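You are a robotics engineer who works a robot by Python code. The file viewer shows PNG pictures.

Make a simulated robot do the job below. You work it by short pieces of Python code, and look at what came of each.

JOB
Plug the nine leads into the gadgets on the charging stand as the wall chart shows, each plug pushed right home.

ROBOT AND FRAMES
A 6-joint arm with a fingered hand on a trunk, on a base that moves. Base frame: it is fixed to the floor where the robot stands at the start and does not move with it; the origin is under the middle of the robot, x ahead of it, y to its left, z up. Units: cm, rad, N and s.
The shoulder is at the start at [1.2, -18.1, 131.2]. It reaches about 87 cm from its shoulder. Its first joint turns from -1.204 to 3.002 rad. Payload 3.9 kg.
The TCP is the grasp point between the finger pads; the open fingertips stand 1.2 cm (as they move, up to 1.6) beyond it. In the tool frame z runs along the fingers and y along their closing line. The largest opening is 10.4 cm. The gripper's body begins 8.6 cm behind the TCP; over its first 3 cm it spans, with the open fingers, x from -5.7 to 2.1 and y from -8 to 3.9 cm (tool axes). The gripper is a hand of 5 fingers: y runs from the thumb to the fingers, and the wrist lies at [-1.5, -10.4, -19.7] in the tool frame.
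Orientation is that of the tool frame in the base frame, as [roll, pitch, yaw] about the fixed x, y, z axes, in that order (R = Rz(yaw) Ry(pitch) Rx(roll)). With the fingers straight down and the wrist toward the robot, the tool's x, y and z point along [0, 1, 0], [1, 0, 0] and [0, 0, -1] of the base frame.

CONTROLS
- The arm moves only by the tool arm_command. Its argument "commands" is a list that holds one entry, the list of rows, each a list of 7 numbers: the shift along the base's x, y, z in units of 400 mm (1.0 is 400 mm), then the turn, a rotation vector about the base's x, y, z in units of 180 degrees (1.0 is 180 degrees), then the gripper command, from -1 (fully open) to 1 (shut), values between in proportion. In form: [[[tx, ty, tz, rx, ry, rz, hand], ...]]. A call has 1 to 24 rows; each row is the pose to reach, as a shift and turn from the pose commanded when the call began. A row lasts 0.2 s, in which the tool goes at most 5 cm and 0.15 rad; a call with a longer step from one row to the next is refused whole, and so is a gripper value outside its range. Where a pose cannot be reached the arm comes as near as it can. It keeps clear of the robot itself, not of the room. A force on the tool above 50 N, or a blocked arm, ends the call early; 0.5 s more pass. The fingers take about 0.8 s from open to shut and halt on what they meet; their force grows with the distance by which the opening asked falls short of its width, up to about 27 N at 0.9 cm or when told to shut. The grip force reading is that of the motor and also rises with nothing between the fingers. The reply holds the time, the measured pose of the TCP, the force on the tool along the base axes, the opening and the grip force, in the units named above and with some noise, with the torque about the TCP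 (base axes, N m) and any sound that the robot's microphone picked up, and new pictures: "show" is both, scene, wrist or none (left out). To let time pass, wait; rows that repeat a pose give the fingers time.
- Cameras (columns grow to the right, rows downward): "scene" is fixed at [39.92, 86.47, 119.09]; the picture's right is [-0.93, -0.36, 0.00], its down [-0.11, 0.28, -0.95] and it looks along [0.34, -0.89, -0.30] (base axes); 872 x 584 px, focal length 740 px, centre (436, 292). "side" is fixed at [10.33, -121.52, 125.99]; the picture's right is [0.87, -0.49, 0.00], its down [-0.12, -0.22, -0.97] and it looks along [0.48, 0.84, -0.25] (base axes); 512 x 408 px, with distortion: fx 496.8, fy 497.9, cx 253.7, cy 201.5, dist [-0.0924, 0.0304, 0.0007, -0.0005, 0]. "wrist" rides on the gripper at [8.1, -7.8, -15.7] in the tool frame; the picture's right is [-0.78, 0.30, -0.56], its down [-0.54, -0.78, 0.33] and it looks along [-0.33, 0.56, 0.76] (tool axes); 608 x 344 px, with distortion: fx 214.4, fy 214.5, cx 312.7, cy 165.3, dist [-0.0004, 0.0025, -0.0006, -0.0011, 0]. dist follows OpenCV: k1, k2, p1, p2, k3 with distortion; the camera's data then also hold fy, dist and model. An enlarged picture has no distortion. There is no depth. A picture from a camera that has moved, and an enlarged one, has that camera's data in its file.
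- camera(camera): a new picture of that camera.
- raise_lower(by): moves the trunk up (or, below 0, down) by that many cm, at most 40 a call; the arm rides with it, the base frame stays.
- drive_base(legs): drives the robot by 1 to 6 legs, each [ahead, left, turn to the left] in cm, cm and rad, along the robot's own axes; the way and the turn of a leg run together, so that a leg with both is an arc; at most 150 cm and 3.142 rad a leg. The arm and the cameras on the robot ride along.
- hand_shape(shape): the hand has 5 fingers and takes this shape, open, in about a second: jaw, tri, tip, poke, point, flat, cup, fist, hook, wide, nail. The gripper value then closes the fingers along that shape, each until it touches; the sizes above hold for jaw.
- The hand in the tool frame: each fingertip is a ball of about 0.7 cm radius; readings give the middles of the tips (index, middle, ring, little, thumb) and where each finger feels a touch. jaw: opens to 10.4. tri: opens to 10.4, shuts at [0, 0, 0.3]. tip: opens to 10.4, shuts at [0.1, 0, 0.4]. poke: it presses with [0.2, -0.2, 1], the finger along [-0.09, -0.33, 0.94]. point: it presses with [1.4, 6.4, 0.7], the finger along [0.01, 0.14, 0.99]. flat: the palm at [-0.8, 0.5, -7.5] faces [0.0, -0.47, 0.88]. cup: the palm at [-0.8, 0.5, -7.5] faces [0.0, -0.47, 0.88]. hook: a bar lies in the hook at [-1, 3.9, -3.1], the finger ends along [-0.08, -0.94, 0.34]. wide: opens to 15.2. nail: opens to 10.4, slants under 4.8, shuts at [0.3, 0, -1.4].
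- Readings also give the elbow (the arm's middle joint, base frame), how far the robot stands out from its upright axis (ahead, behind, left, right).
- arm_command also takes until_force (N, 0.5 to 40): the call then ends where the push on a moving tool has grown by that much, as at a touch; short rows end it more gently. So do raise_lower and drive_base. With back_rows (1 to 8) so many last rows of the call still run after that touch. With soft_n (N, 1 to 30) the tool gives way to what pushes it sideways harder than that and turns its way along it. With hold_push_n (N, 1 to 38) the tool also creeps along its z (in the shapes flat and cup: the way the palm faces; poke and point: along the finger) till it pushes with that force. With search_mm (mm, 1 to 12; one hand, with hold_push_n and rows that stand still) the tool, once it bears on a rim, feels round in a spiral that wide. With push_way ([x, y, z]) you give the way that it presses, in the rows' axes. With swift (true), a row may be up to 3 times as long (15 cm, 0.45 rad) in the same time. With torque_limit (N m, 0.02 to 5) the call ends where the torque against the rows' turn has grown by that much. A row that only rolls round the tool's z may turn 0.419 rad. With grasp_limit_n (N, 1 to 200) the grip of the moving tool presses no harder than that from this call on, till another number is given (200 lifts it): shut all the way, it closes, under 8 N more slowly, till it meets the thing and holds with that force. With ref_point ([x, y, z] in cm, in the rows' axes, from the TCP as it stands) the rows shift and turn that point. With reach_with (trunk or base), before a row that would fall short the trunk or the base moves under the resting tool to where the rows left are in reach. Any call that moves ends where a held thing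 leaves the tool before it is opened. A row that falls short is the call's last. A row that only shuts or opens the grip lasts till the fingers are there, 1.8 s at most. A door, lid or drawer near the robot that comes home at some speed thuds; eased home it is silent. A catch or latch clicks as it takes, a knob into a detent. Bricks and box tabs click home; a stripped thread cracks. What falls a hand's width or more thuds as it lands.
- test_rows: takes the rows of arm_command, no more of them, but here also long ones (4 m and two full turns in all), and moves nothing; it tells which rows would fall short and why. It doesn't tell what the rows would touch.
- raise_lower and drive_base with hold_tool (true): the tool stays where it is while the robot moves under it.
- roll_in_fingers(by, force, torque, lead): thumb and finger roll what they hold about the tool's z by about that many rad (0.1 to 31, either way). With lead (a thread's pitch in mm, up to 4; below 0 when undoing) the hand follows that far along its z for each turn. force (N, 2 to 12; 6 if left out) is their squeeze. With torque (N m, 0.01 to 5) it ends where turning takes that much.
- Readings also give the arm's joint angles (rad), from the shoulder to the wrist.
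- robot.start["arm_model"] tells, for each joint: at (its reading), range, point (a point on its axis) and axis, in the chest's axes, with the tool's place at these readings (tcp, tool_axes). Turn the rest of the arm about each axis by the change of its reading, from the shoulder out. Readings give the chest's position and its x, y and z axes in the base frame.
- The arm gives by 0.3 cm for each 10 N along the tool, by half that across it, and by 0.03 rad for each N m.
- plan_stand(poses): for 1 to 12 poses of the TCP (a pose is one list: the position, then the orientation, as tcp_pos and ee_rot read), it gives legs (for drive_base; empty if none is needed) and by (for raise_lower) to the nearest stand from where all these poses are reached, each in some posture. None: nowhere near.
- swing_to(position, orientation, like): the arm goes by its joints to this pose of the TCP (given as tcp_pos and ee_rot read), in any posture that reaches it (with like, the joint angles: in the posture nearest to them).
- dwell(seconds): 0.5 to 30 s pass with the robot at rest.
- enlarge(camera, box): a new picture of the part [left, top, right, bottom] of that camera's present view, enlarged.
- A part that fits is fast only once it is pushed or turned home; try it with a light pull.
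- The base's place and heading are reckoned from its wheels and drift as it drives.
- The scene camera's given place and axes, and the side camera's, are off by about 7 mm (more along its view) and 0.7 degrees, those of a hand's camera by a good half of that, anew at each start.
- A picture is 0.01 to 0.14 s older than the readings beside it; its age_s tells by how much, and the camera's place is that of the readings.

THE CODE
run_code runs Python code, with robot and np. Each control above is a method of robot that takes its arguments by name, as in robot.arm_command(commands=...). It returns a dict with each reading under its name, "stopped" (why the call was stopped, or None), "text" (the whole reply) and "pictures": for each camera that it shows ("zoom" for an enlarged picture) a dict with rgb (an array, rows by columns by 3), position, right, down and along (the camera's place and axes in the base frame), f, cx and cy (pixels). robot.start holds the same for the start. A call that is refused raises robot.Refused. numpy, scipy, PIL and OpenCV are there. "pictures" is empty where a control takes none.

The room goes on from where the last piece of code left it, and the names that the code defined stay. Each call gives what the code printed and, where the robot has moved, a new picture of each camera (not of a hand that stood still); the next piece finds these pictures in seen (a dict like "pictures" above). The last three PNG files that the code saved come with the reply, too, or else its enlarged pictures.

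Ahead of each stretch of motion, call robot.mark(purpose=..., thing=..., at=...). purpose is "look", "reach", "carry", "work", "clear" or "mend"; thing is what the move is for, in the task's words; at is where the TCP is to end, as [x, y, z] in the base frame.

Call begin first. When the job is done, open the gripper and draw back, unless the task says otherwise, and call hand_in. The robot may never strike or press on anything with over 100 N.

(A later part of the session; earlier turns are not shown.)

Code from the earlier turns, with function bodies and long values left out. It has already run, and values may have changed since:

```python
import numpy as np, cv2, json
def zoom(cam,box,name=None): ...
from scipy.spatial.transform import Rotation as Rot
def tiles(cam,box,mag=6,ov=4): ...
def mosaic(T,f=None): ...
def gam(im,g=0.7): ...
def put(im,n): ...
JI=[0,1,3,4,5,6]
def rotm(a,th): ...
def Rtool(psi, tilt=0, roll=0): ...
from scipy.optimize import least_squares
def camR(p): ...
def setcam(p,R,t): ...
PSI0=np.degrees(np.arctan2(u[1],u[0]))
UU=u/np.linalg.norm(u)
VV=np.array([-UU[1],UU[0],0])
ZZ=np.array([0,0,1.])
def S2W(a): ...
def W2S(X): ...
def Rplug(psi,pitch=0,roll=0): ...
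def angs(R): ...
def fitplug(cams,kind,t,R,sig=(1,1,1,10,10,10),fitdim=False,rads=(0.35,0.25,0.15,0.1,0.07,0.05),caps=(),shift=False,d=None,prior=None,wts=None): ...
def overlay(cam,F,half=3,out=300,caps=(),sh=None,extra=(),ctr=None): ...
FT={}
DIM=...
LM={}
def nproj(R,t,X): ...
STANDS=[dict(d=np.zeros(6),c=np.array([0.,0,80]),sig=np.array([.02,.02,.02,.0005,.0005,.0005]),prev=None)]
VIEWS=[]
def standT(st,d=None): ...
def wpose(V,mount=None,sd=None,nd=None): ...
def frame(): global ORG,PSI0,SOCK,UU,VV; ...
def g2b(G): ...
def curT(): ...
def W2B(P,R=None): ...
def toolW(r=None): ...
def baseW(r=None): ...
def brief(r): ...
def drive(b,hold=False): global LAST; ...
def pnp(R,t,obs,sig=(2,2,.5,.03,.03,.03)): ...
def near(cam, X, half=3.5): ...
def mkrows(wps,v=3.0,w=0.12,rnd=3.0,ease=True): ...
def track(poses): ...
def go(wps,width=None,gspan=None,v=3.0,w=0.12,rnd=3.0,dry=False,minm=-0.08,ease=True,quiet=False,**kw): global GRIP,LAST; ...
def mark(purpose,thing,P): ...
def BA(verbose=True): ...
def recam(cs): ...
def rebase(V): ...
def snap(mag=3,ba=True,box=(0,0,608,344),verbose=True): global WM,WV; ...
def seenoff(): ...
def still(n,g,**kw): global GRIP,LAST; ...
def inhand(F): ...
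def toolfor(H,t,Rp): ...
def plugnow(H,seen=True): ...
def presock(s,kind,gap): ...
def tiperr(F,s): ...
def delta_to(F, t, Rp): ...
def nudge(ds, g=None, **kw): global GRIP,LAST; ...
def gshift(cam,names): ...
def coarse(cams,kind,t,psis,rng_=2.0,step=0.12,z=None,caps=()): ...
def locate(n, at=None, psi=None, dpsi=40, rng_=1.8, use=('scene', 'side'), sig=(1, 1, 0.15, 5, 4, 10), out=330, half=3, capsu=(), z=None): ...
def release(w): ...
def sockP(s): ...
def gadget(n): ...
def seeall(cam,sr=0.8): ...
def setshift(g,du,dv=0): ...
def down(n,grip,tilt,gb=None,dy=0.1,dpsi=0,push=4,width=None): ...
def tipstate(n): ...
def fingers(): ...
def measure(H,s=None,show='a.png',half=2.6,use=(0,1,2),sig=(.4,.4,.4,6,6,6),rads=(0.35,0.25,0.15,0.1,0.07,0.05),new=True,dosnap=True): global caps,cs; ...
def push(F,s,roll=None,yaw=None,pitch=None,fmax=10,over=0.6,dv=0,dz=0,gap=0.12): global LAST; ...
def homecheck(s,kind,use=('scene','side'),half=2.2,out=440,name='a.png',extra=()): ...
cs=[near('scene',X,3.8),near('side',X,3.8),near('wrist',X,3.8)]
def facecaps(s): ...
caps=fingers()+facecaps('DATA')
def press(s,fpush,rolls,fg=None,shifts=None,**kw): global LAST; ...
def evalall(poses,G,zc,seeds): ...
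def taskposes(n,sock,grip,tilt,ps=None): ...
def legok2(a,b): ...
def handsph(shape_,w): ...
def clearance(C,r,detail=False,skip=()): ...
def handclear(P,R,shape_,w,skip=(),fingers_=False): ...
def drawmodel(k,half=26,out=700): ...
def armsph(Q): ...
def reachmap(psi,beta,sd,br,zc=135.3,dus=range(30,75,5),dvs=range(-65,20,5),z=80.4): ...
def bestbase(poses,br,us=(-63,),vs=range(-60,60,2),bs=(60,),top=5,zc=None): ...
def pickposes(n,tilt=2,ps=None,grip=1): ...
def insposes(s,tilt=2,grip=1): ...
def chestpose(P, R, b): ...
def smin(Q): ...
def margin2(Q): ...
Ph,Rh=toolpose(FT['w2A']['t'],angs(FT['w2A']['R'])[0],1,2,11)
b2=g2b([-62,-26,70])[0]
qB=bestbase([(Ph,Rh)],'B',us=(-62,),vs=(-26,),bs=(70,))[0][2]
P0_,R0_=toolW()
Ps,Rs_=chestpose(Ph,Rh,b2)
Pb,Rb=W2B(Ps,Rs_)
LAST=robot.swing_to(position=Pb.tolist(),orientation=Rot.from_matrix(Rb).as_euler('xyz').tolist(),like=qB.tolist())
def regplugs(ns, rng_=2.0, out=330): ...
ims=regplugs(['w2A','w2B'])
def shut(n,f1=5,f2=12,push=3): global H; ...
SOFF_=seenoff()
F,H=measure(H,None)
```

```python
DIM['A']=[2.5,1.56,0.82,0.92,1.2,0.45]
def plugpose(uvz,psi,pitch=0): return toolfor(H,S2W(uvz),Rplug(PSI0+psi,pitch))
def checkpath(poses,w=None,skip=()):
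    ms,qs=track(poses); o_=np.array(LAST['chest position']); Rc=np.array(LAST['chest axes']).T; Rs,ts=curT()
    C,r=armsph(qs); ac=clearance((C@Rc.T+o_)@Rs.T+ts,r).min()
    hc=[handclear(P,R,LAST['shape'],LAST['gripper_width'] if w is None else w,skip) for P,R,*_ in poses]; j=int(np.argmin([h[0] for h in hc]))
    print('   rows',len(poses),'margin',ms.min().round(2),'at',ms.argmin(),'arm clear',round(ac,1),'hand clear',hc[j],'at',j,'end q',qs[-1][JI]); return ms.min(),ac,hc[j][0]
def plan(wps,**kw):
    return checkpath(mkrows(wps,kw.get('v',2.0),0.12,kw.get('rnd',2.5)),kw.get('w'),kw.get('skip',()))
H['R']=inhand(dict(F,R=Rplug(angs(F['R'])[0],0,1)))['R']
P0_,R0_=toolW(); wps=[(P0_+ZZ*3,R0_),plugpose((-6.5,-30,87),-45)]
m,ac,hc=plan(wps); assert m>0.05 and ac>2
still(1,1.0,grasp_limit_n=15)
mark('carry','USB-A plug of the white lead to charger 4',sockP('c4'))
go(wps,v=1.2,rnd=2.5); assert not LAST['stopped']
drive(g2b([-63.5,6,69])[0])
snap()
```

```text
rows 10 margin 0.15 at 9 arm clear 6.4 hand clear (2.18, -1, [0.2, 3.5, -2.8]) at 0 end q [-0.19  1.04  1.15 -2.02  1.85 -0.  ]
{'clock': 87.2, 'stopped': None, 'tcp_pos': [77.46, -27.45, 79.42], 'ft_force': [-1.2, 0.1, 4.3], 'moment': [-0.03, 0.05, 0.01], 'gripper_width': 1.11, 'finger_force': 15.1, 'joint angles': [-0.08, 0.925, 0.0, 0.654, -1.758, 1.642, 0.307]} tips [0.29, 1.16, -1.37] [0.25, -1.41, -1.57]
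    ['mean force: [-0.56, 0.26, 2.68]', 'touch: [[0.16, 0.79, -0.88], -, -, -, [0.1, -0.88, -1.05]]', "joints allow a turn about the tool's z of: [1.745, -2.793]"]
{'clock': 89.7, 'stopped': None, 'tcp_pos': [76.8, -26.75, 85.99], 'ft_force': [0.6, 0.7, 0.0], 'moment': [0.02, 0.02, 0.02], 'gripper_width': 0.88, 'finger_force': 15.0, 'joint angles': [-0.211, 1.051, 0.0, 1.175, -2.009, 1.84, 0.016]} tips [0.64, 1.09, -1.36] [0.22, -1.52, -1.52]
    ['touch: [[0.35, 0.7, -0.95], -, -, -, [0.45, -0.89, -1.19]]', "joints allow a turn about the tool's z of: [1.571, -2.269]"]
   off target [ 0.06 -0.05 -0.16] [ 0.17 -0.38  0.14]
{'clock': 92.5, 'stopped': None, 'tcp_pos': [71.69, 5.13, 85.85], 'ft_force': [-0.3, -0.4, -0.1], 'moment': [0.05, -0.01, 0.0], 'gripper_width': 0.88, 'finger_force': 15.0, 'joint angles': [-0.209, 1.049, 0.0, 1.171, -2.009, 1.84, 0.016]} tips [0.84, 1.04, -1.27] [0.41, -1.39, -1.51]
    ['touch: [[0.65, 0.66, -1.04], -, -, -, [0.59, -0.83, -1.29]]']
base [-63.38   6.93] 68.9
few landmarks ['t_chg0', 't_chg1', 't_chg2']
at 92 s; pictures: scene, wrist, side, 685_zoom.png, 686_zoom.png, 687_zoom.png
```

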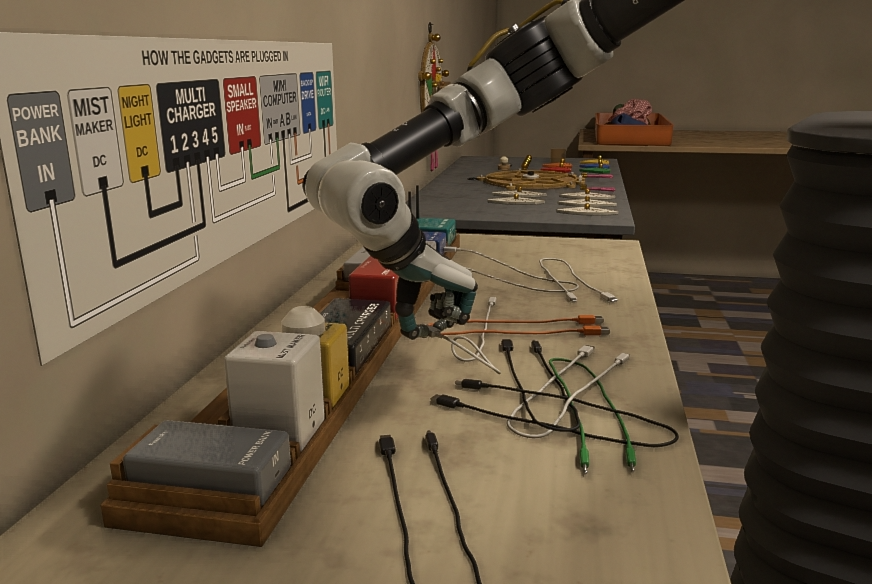

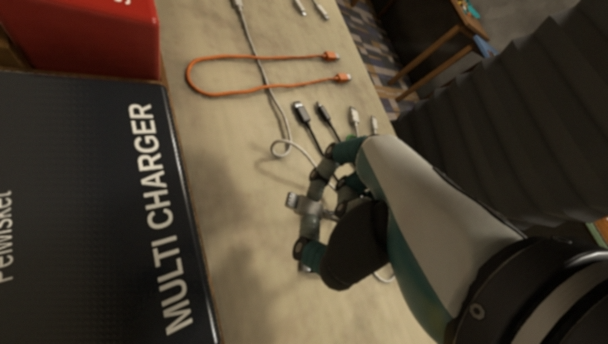

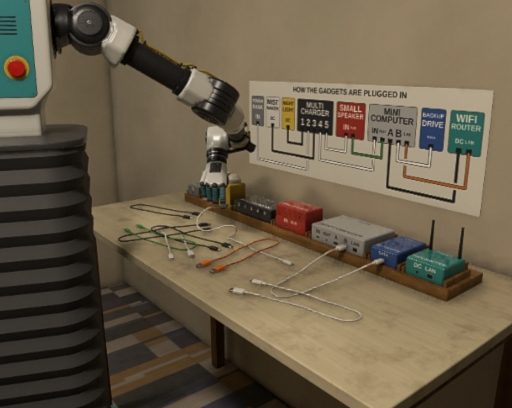

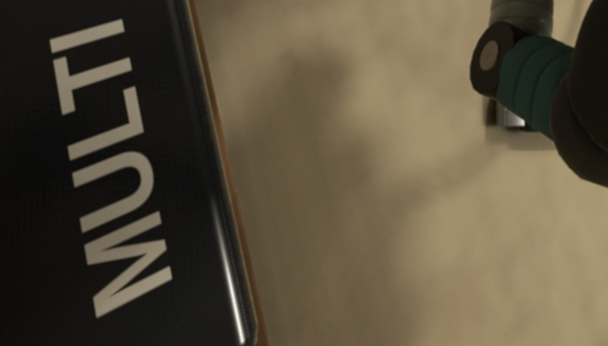

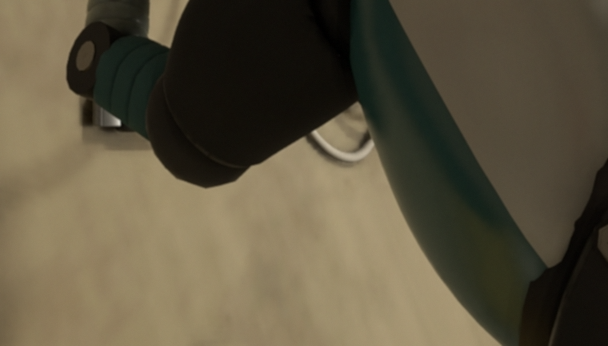

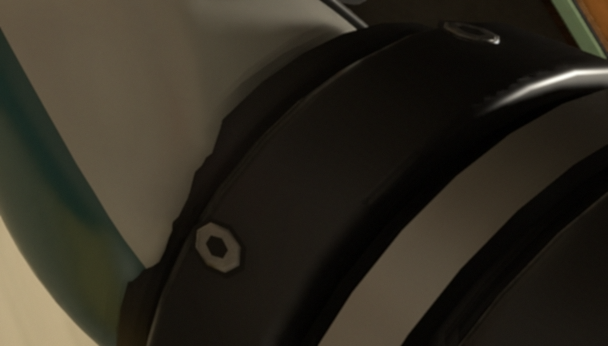

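```python
def snap(mag=3,ba=True,box=(0,0,608,344),verbose=False):
    global WM,WV
    raw=mosaic(tiles('wrist',list(box),mag))
    V=dict(R=camR(raw),t=np.array(raw['position']),st=len(STANDS)-1,n=np.zeros(6),obs={}); rebase(V)
    first=not any(v['st']==V['st'] for v in VIEWS) and not STANDS[-1].get('reg')
    R,t=wpose(V)
    for sr in((2.0,0.6,0.4) if first else (0.8,0.4)):
        obs=seeall(setcam(raw,R,t),sr)
        if len(obs)<2: break
        R,t,e=pnp(R,t,obs,sig=(1.0,0,0,0.01))
    if len(obs)>=2: obs={n:o for (n,o),x in zip(obs.items(),e) if x<0.006}
    V['obs']=obs; WV=V
    if len(obs)>=2:
        if not any(v['st']==V['st'] for v in VIEWS):
            st=STANDS[-1]; X=np.array([LM[n]['X'] for n in obs]); uv=np.array(list(obs.values())); d0=st['d'].copy()
            def rs(x): d=d0.copy(); d[[0,1,5]]=x; return np.r_[(nproj(*wpose(V,sd=d),X)-uv).ravel()*300,(x[2]-d0[5])/0.02]
            d0[[0,1,5]]=least_squares(rs,d0[[0,1,5]],x_scale=[1,1,.02]).x; st['d']=d0
        VIEWS.append(V)
        if ba: BA(verbose)
        e=np.linalg.norm(nproj(*wpose(V),np.array([LM[n]['X'] for n in obs]))-np.array(list(obs.values())),axis=1); c=baseW()
        print('landmarks',len(obs),'err mrad',np.round([np.median(e)*1e3,e.max()*1e3],2),'base',W2S([c[0],c[1],0])[:2],round(np.degrees(c[2])-PSI0,1),'n',V['n'][:3],np.degrees(V['n'][3:]))
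    else: print('few landmarks',list(obs))
    WM=setcam(raw,*wpose(V)); return WM
# stands without any landmark view must keep their own estimate in the adjustment
_BA=BA
def BA(verbose=True):
    keep={i:s['d'].copy() for i,s in enumerate(STANDS) if not any(v['st']==i for v in VIEWS)}
    _BA(verbose)
    for i,d in keep.items(): STANDS[i]['d']=d
def nopic(): put(np.zeros((8,8,3),np.uint8),'z.png')
snap()
Hn=dict(H); Hn['R']=rotm(np.array([0,0,1.]),np.radians(-8))@H['R']; Hn['t']=H['t']+[0.3,-0.2,0]
F,H2=measure(Hn,None,dosnap=False,sig=(.5,.5,.5,15,15,15),rads=(0.5,0.35,0.25,0.15,0.1,0.07,0.05))
print(angs(np.diag([1,-1,-1.])@H2['R']))
```

```text
landmarks 3 err mrad [0.02 0.04] base [-63.42   6.59] 69.4 n [ 0.01 -0.01 -0.01] [ 0.01 -0.    0.01]
plug [-6.99  2.25 86.75] yaw,pitch,roll [-35.25   3.66   4.61] q [0.97, 0.81, 0.9] | in hand [ 1.98 -0.3  -1.15] moved [-0.13 -0.06  0.03] [ 4.55 -3.72  1.67]
[6.78 2.01 5.58]
at 92 s; pictures: a.png
```

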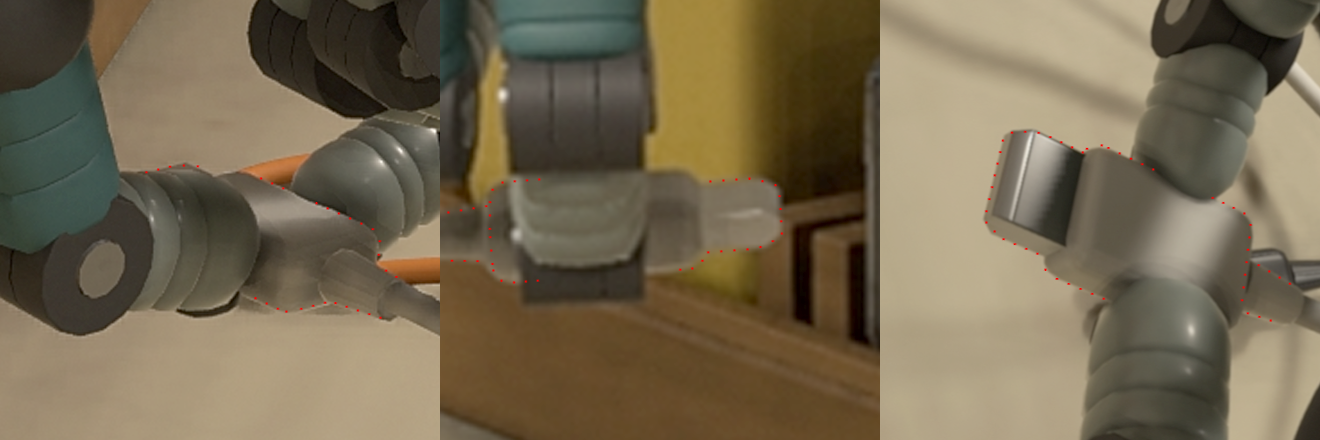

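```python
H=H2
P1,R1=toolfor(H,presock('c4','A',0.85),Rplug(PSI0)); off=seenoff(); P1=P1-off
wps=[(P1-UU*2+ZZ*0.6,R1),(P1,R1)]
m,ac,hc=plan(wps); assert m>0.05 and ac>1.5
go(wps,v=1.2,rnd=2,grasp_limit_n=9)
F,H=measure(H,'c4',half=2.3)
```

```text
rows 8 margin 0.15 at 0 arm clear 4.6 hand clear (1.69, 5, [0.4, -3.4, -5.0]) at 7 end q [-0.25  1.04  1.11 -2.39  1.73 -0.62]
{'clock': 94.7, 'stopped': None, 'tcp_pos': [77.18, -0.76, 82.86], 'ft_force': [0.1, -0.2, 1.2], 'moment': [0.01, -0.01, 0.0], 'gripper_width': 0.96, 'finger_force': 8.7, 'joint angles': [-0.272, 1.049, 0.0, 1.136, -2.36, 1.735, -0.599]} tips [0.32, 1.24, -1.32] [0.5, -1.52, -1.47]
    ['touch: [[0.3, 0.74, -1.2], -, -, -, [0.4, -0.8, -1.27]]', "joints allow a turn about the tool's z of: [2.967, -1.571]"]
   off target [-0.12  0.07 -0.05] [ 0.19 -0.01 -0.07]
landmarks 6 err mrad [0.05 0.12] base [-63.4    6.59] 69.3 n [-0.05 -0.02  0.07] [-0.02 -0.04 -0.01]
plug [-2.01 -3.28 83.64] yaw,pitch,roll [-11.37  -1.82  -1.66] q [0.64, 0.8, 0.86] | in hand [ 1.85 -0.03 -1.14] moved [-0.13  0.28  0.01] [ -1.58   2.   -11.22]
tip error u,v,z [-1.11 -0.34 -0.06]
at 95 s; pictures: scene, wrist, side, a.png
```

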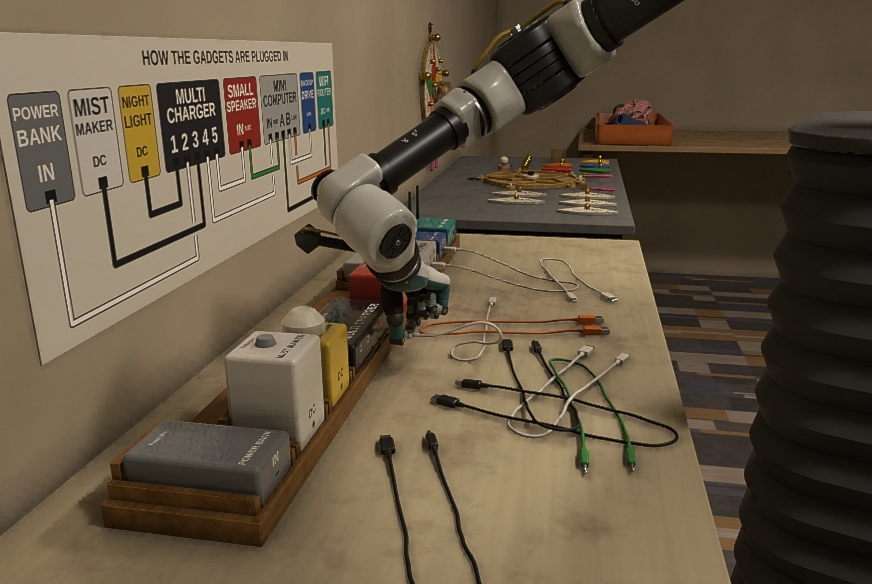

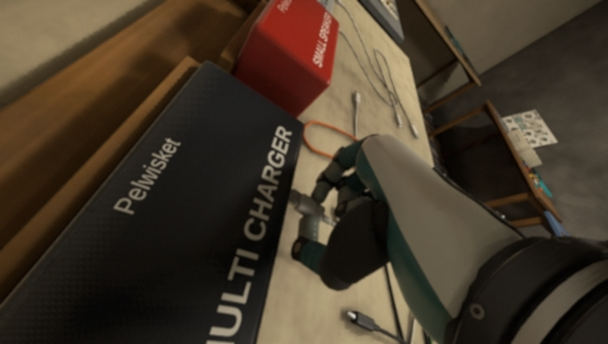

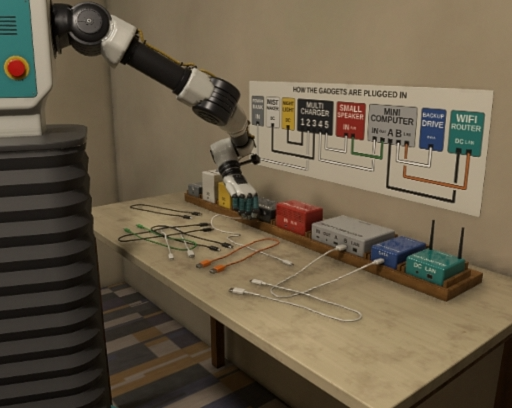

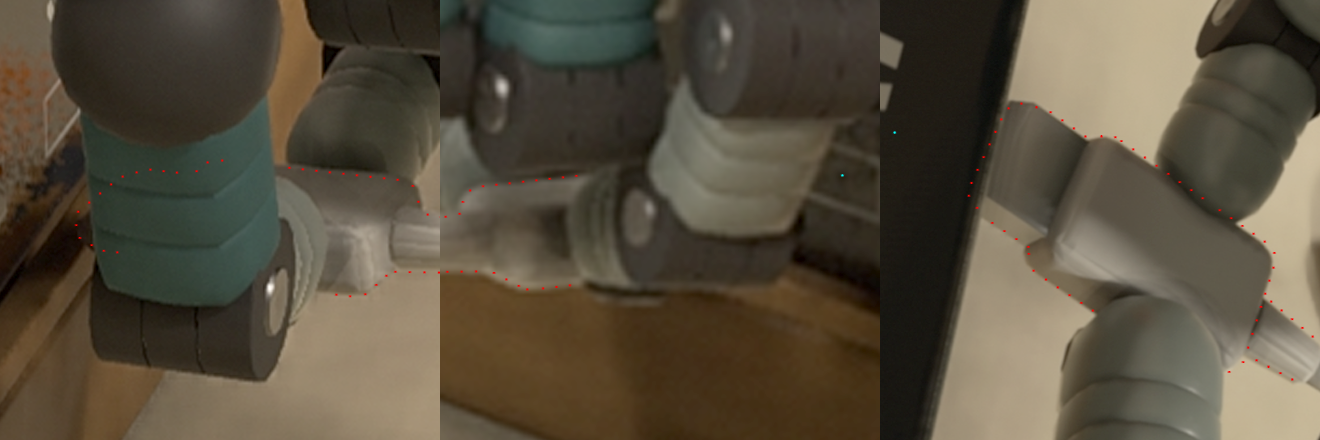

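```python
Fa=dict(F); Fa['R']=Rplug(angs(F['R'])[0]+3,angs(F['R'])[1],angs(F['R'])[2]); Fa['t']=F['t']+VV*0.08
P1,R1=delta_to(Fa,presock('c4','A',0.85),Rplug(PSI0))
mark('work','line up and push the white USB-A plug into charger 4',P1+UU*1.8)
go([(P1,R1)],v=0.3,w=0.06,ease=False,grasp_limit_n=13)
F,H=measure(H,'c4',half=2.3)
```

```text
{'clock': 95.7, 'stopped': None, 'tcp_pos': [77.49, -0.82, 82.95], 'ft_force': [-0.3, -0.7, 0.2], 'moment': [-0.01, -0.01, -0.02], 'gripper_width': 0.94, 'finger_force': 12.9, 'joint angles': [-0.375, 1.093, 0.0, 1.25, -2.365, 1.639, -0.604]} tips [0.28, 1.19, -1.31] [0.36, -1.48, -1.5]
    ['touch: [[0.15, 0.72, -1.08], -, -, -, [0.24, -0.96, -1.26]]', "joints allow a turn about the tool's z of: [3.142, -1.396]"]
   off target [0.01 0.06 0.12] [-0.23 -0.08  0.24]
landmarks 9 err mrad [0.07 0.2 ] base [-63.33   6.61] 69.3 n [-0.04 -0.12  0.05] [-0.   -0.01  0.03]
plug [-1.8  -3.23 83.57] yaw,pitch,roll [-4.67 -1.86 -1.19] q [0.74, 0.82, 0.92] | in hand [ 1.78  0.04 -1.  ] moved [-0.07  0.07  0.14] [-1.19  1.79 -1.81]
tip error u,v,z [-0.88 -0.19 -0.14]
at 96 s; pictures: scene, wrist, side, a.png
```

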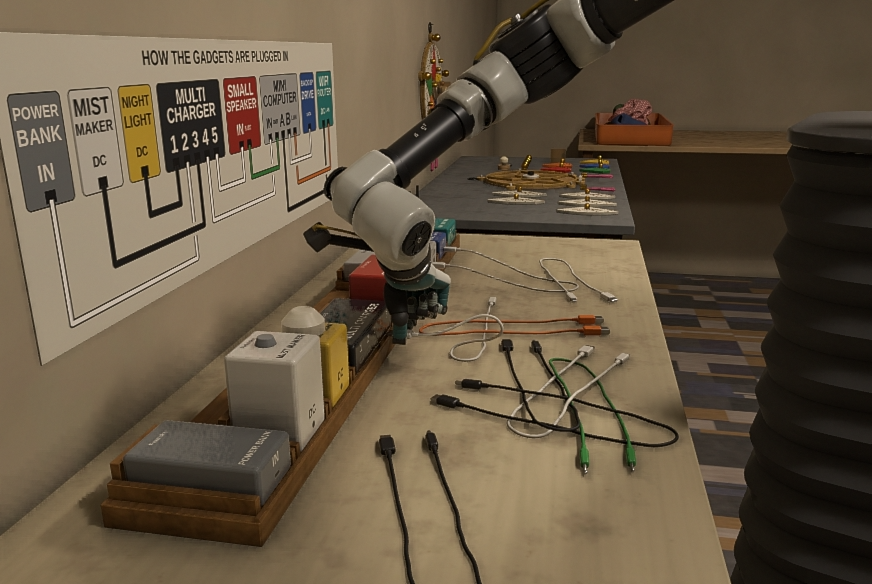

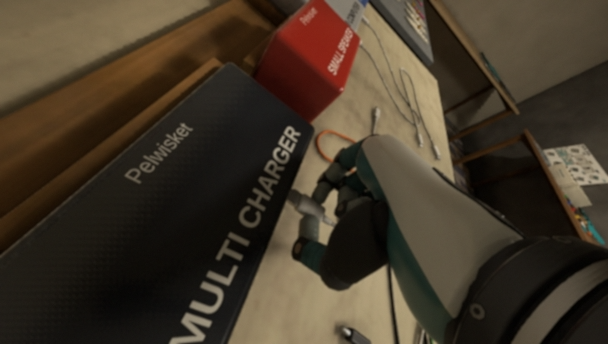

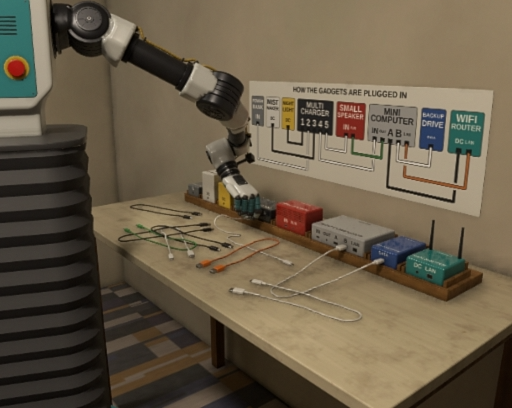

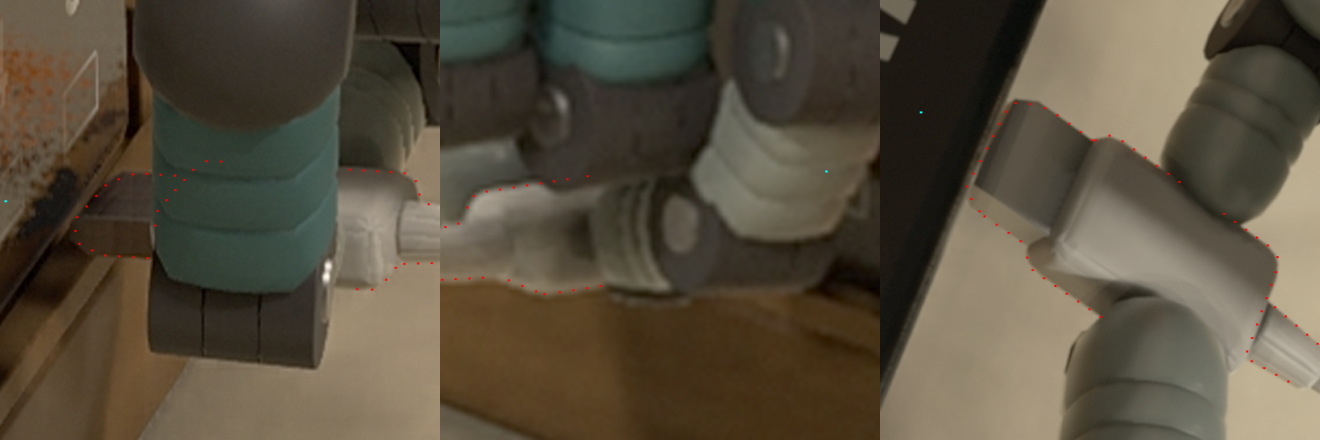

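```python
ok=push(F,'c4',fmax=10,dv=0.03)
homecheck('c4','A')
```

```text
tool from home u,v,z [-0.41 -0.31  0.04] force [-5.31 -4.47  2.1 ] width 0.9 stopped in row 13: the force on the tool changed by as much as was asked; the commanded pose now lies on the row's line, as far along as the tool got []
at 99 s; pictures: scene, wrist, side, a.png
```

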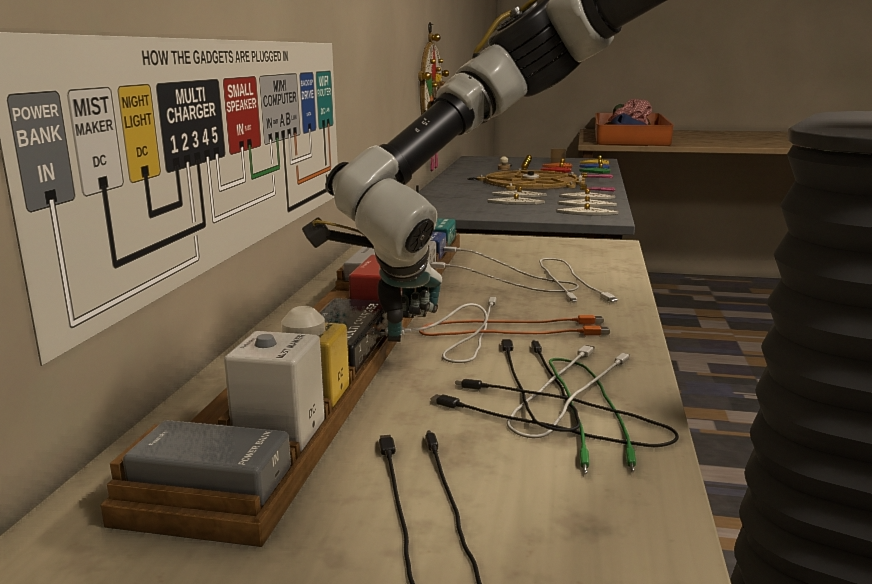

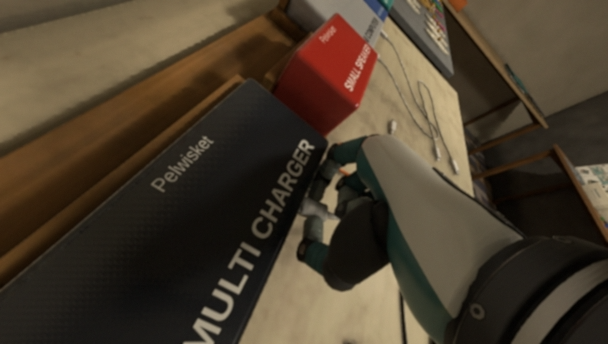

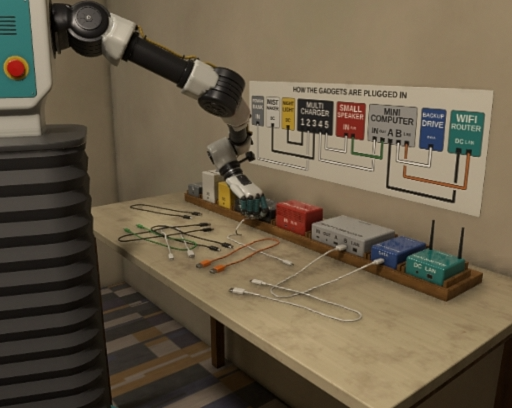

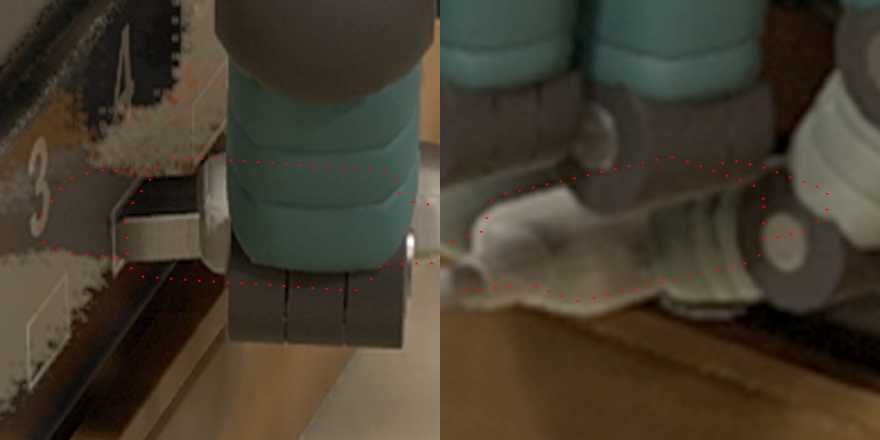

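```python
def stuck(s,kind,depth=0.15,yaws=(0,),half=2.2,dosnap=True):
    global cs,caps
    if dosnap: snap()
    X=SOCK[s]-UU*1.4; cs=[near('scene',X,3.8),near('side',X,3.8),near('wrist',X,3.8)]; caps=fingers()+facecaps(s); best=None
    for y in yaws:
        R=Rplug(PSI0+y); t=SOCK[s]+UU*depth-R[:,0]*DIM[kind][3]
        F2=fitplug(cs,kind,t,R,sig=np.array((.4,.4,.4,6,6,8)),caps=caps,shift=0.015,rads=(0.25,0.15,0.1,0.07,0.05))
        if best is None or sum(F2['q'])>sum(best['q']): best=F2
    F2=best; print('shoulder',W2S(F2['t'])-W2S(SOCK[s]),'yaw,pitch,roll',angs(F2['R'])-[PSI0,0,0],F2['q'],'tip',tiperr(F2,s),'in hand',inhand(F2)['t'],'tips',LAST['fingertips'][0],LAST['fingertips'][4])
    put(np.hstack([overlay(c,F2,half,440,caps=caps,ctr=X,extra=[SOCK[s][None]]) for c in cs]),'a.png'); return F2
F2=stuck('c4','A',yaws=(3,10,17))
c=near('scene',S2W([3,-3,86]),6); print(gshift(c,[n for n in LM if gadget(n) in('chg',)]))
```

```text
landmarks 12 err mrad [1.21 2.78] base [-63.35   6.5 ] 69.3 n [ 0.11 -0.01  0.01] [ 0.02  0.04 -0.21]
shoulder [-0.65 -0.1   0.02] yaw,pitch,roll [14.26 -2.32  2.59] [0.81, 0.77, 0.69] tip [ 0.24  0.12 -0.02] in hand [ 1.56 -0.26 -1.06] tips [0.68, 1.1, -1.29] [0.1, -1.39, -1.5]
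{'l_c1': [-0.0, 0.36, 0.13], 'l_c2': [-0.0, 0.38, 0.13], 't_chg0': [0.09, 0.05, 0.0], 't_chg1': [0.1, 0.04, 0.0], 't_chg2': [0.1, 0.04, 0.0]}
at 99 s; pictures: a.png
```

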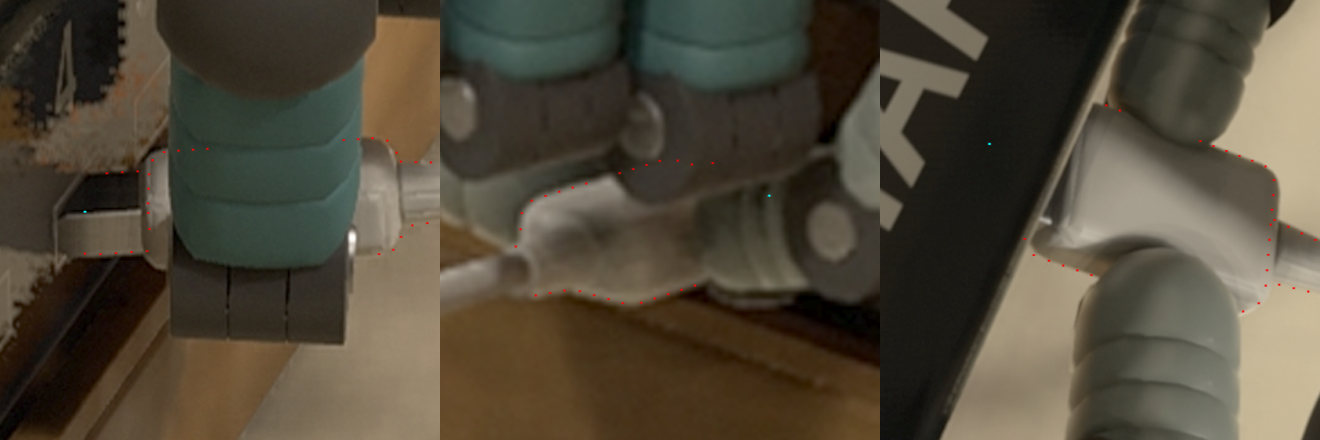

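```python
if VIEWS[-1] is WV: VIEWS.pop()
setshift('chg',0.10,0.04); BA(False)
ok=press('c4',4,[0,-1,-2,-2,-2],shifts=[(0.15,-0.02),(0.3,-0.04),(0.45,-0.05),(0.45,-0.05),(0.45,-0.05)])
F2=stuck('c4','A',yaws=(0,6),depth=0.3)
```

```text
tcp [-2.25 -3.05 82.57] force u,v,z [-5.78 -5.17  1.55] width 1.0 grip 13.0 None ['touch: [[0.46, 0.77, -1.12], -, -, -, [0.4, -0.89, -1.36]]']
landmarks 12 err mrad [0.09 4.38] base [-63.36   6.49] 69.3 n [ 0.01 -0.05  0.02] [ 0.09 -0.01 -0.03]
shoulder [-0.75  0.02 -0.11] yaw,pitch,roll [ -6.73  -4.53 -14.98] [0.37, 0.59, 0.75] tip [ 0.16 -0.09 -0.18] in hand [ 1.55  0.24 -0.83] tips [0.26, 1.26, -1.31] [0.44, -1.5, -1.45]
at 100 s; pictures: scene, wrist, side, a.png
```

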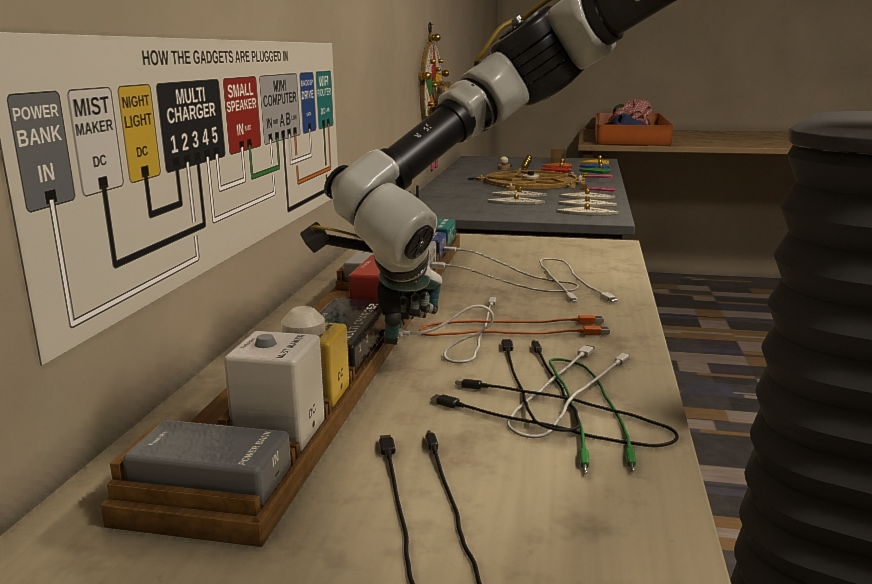

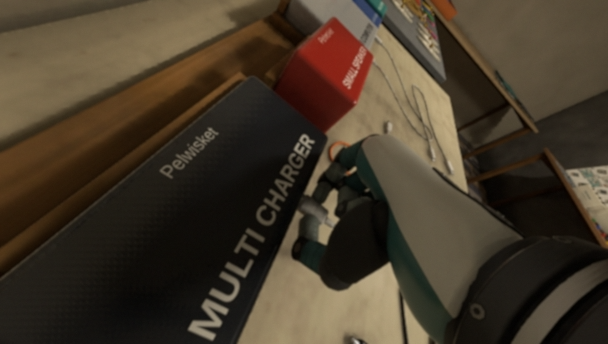

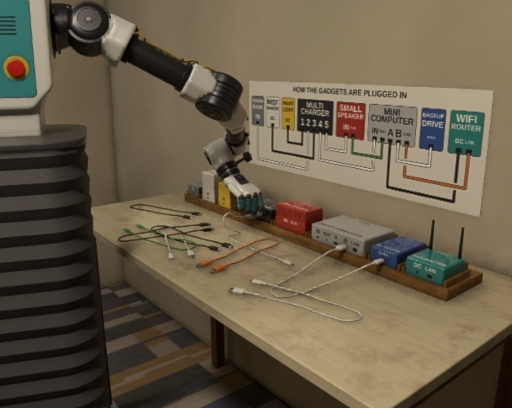

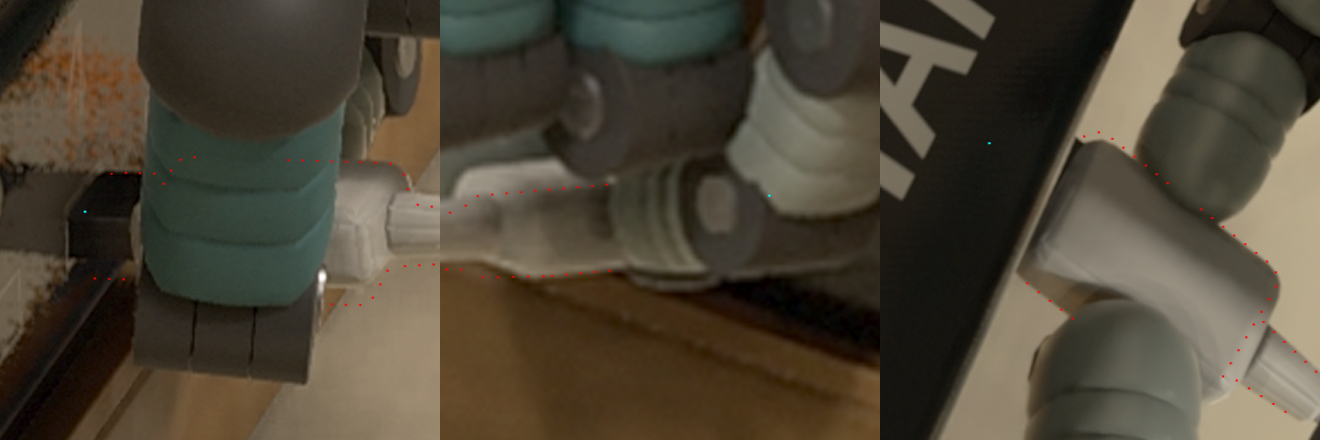

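```python
R=Rplug(PSI0-7,-1,0); t=SOCK['c4']+UU*0.2-R[:,0]*0.92
F2=fitplug(cs,'A',t,R,sig=np.array((.4,.4,.4,1.5,4,8)),caps=caps,shift=0.015,rads=(0.15,0.1,0.07,0.05))
print('shoulder',W2S(F2['t'])-W2S(SOCK['c4']),angs(F2['R'])-[PSI0,0,0],F2['q'],'tip',tiperr(F2,'c4'),'in hand',inhand(F2)['t'])
X=SOCK['c4']-UU*1.0
put(np.hstack([overlay(c,F2,2.2,480,caps=caps,ctr=X,extra=[SOCK['c4'][None]]) for c in cs]),'a.png')
print(LAST['text'])
LAST=robot.dwell(seconds=0.5); print(LAST['ft_force'],LAST.get('mean force'),LAST['moment'])
put(gam(zoom('scene',[280,200,460,360])['rgb']),'b.png')
```

```text
shoulder [-0.8   0.14  0.06] [-5.54 -3.52  0.42] [0.56, 0.83, 0.93] tip [0.12 0.05 0.01] in hand [ 1.52  0.13 -1.01]
clock: 100.2
tcp_pos: [78.8, -0.42, 82.97]
ee_rot: [3.052, -0.043, 0.228]
ft_force: [-4.8, -2.4, 1.0]
mean force: [-5.08, -5.86, 1.55]
moment: [0.04, -0.07, -0.03]
gripper_width: 1.0
finger_force: 13.0
shape: nail
fingertips: [[0.26, 1.26, -1.31], [-0.78, -0.28, -5.84], [-2.5, -0.55, -6.51], [-3.7, -0.48, -7.02], [0.44, -1.5, -1.45]]
touch: [[0.46, 0.77, -1.12], -, -, -, [0.4, -0.89, -1.36]]
joint angles: [-0.361, 1.086, 0.0, 1.257, -2.445, 1.625, -0.641]
elbow: [62.89, -11.39, 119.93]
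joints allow a turn about the tool's z of: [3.142, -1.396]
trunk travel left (down, up): [-45.6, 0.1]
robot x, y, heading: [16.97, 1.39, 1.336]
stands out: [28.4, 32.0, 28.4, 63.7]
chest position: [16.57, -1.9, 135.22]
chest axes: [[0.233, 0.9725, 0.001], [-0.9725, 0.233, 0.0037], [0.0033, -0.0018, 1.0]]
[-4.6, -3.1, 1.4] [-4.33, -2.69, 0.91] [0.06, -0.06, -0.03]
at 101 s; pictures: scene, wrist, side, a.png, b.png
```

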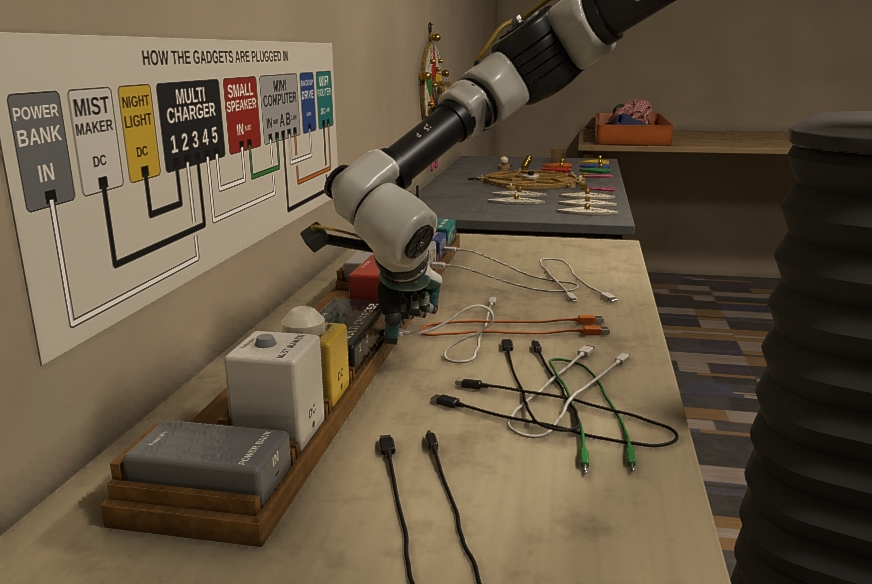

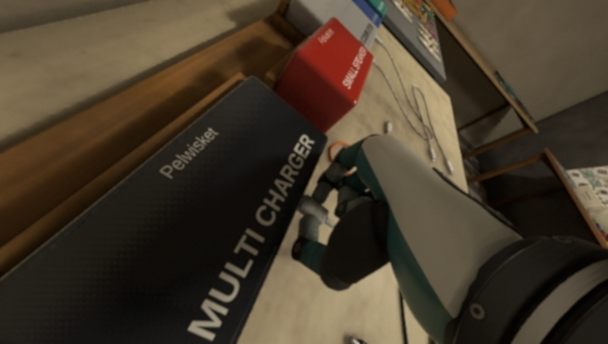

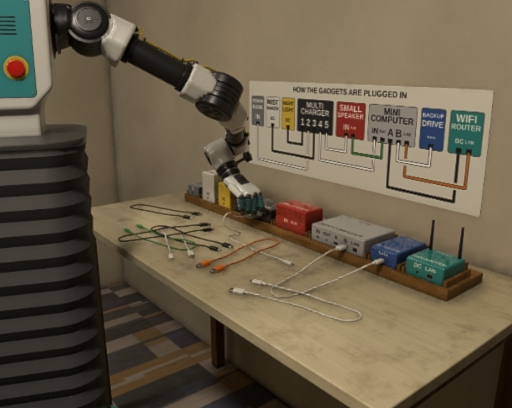

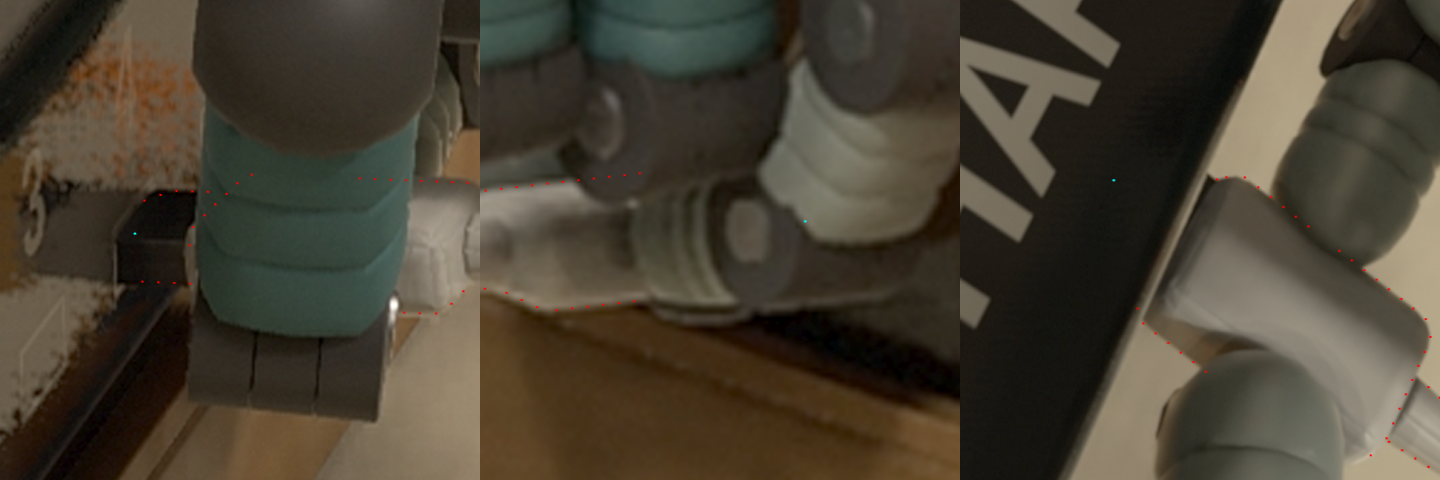

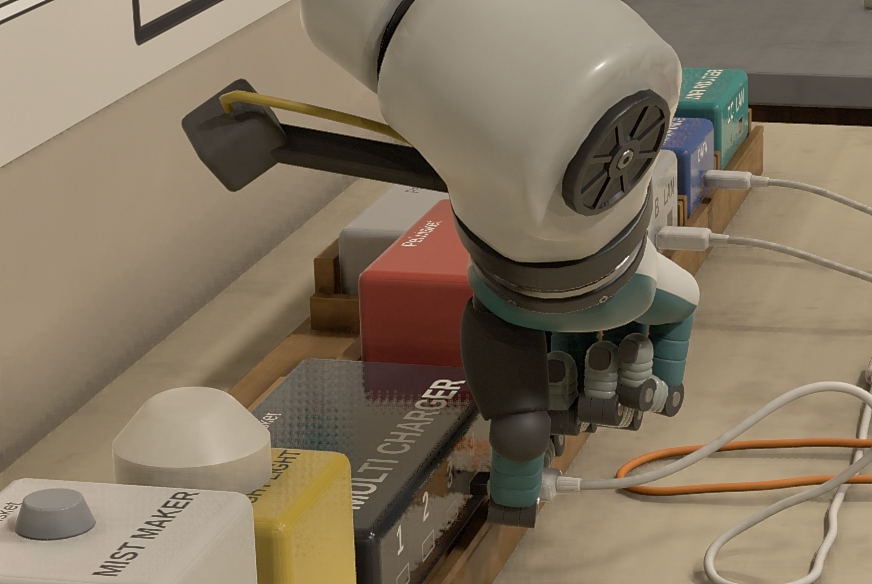

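```python
mark('mend','free the USB-A plug from the rim of charger 4 and line it up',toolW()[0]-UU*0.4)
nudge([-UU*0.3-VV*0.1,-UU*0.6-VV*0.22-ZZ*0.08,-UU*0.6-VV*0.22-ZZ*0.08])
def free(H,s,roll=None,half=2.2):
    global cs,caps
    snap(); F0=plugnow(H); X=F0['t']-F0['R'][:,0]*0.5; cs=[near('scene',X,3.8),near('side',X,3.8),near('wrist',X,3.8)]; caps=fingers()+facecaps(s); best=None
    for dy in(0,-6,6):
        R=rotm(ZZ,np.radians(dy))@F0['R']; t=F0['t']+(R[:,0]-F0['R'][:,0])*1.4
        F=fitplug(cs,H['kind'],t,R,sig=np.array((.4,.4,.3,3,5,8)),caps=caps,shift=0.015,rads=(0.3,0.2,0.15,0.1,0.07,0.05))
        if best is None or sum(F['q'])>sum(best['q'])+0.03: best=F
    F=best; H2=inhand(F)
    print('TIP u,v,z',tiperr(F,s),'yaw,pitch,roll',angs(F['R'])-[PSI0,0,0],'q',F['q'],'| in hand',H2['t'],angs(np.diag([1,-1,-1.])@H2['R']))
    put(np.hstack([overlay(c,F,half,440,caps=caps,ctr=F['t']-F['R'][:,0]*0.5,extra=[SOCK[s][None]]) for c in cs]),'a.png'); return F,H2
H=inhand(F2); H['t']=H['t']+[0.12,0,0]
F,H=free(H,'c4')
```

```text
tcp [-2.85 -3.2  82.53] force u,v,z [ 0.36 -0.35 -0.3 ] width 0.97 grip 12.8 None ['touch: [[0.4, 0.61, -1.28], -, -, -, [0.36, -1.03, -1.29]]']
landmarks 12 err mrad [0.12 4.25] base [-63.34   6.48] 69.3 n [-0.   -0.01 -0.  ] [ 0.03 -0.01  0.05]
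TIP u,v,z [-0.28  0.1  -0.14] yaw,pitch,roll [-3.33 -4.16 -0.29] q [0.69, 0.83, 0.99] | in hand [ 1.63  0.06 -0.97] [-8.88 -7.36  4.29]
at 102 s; pictures: scene, wrist, side, a.png
```

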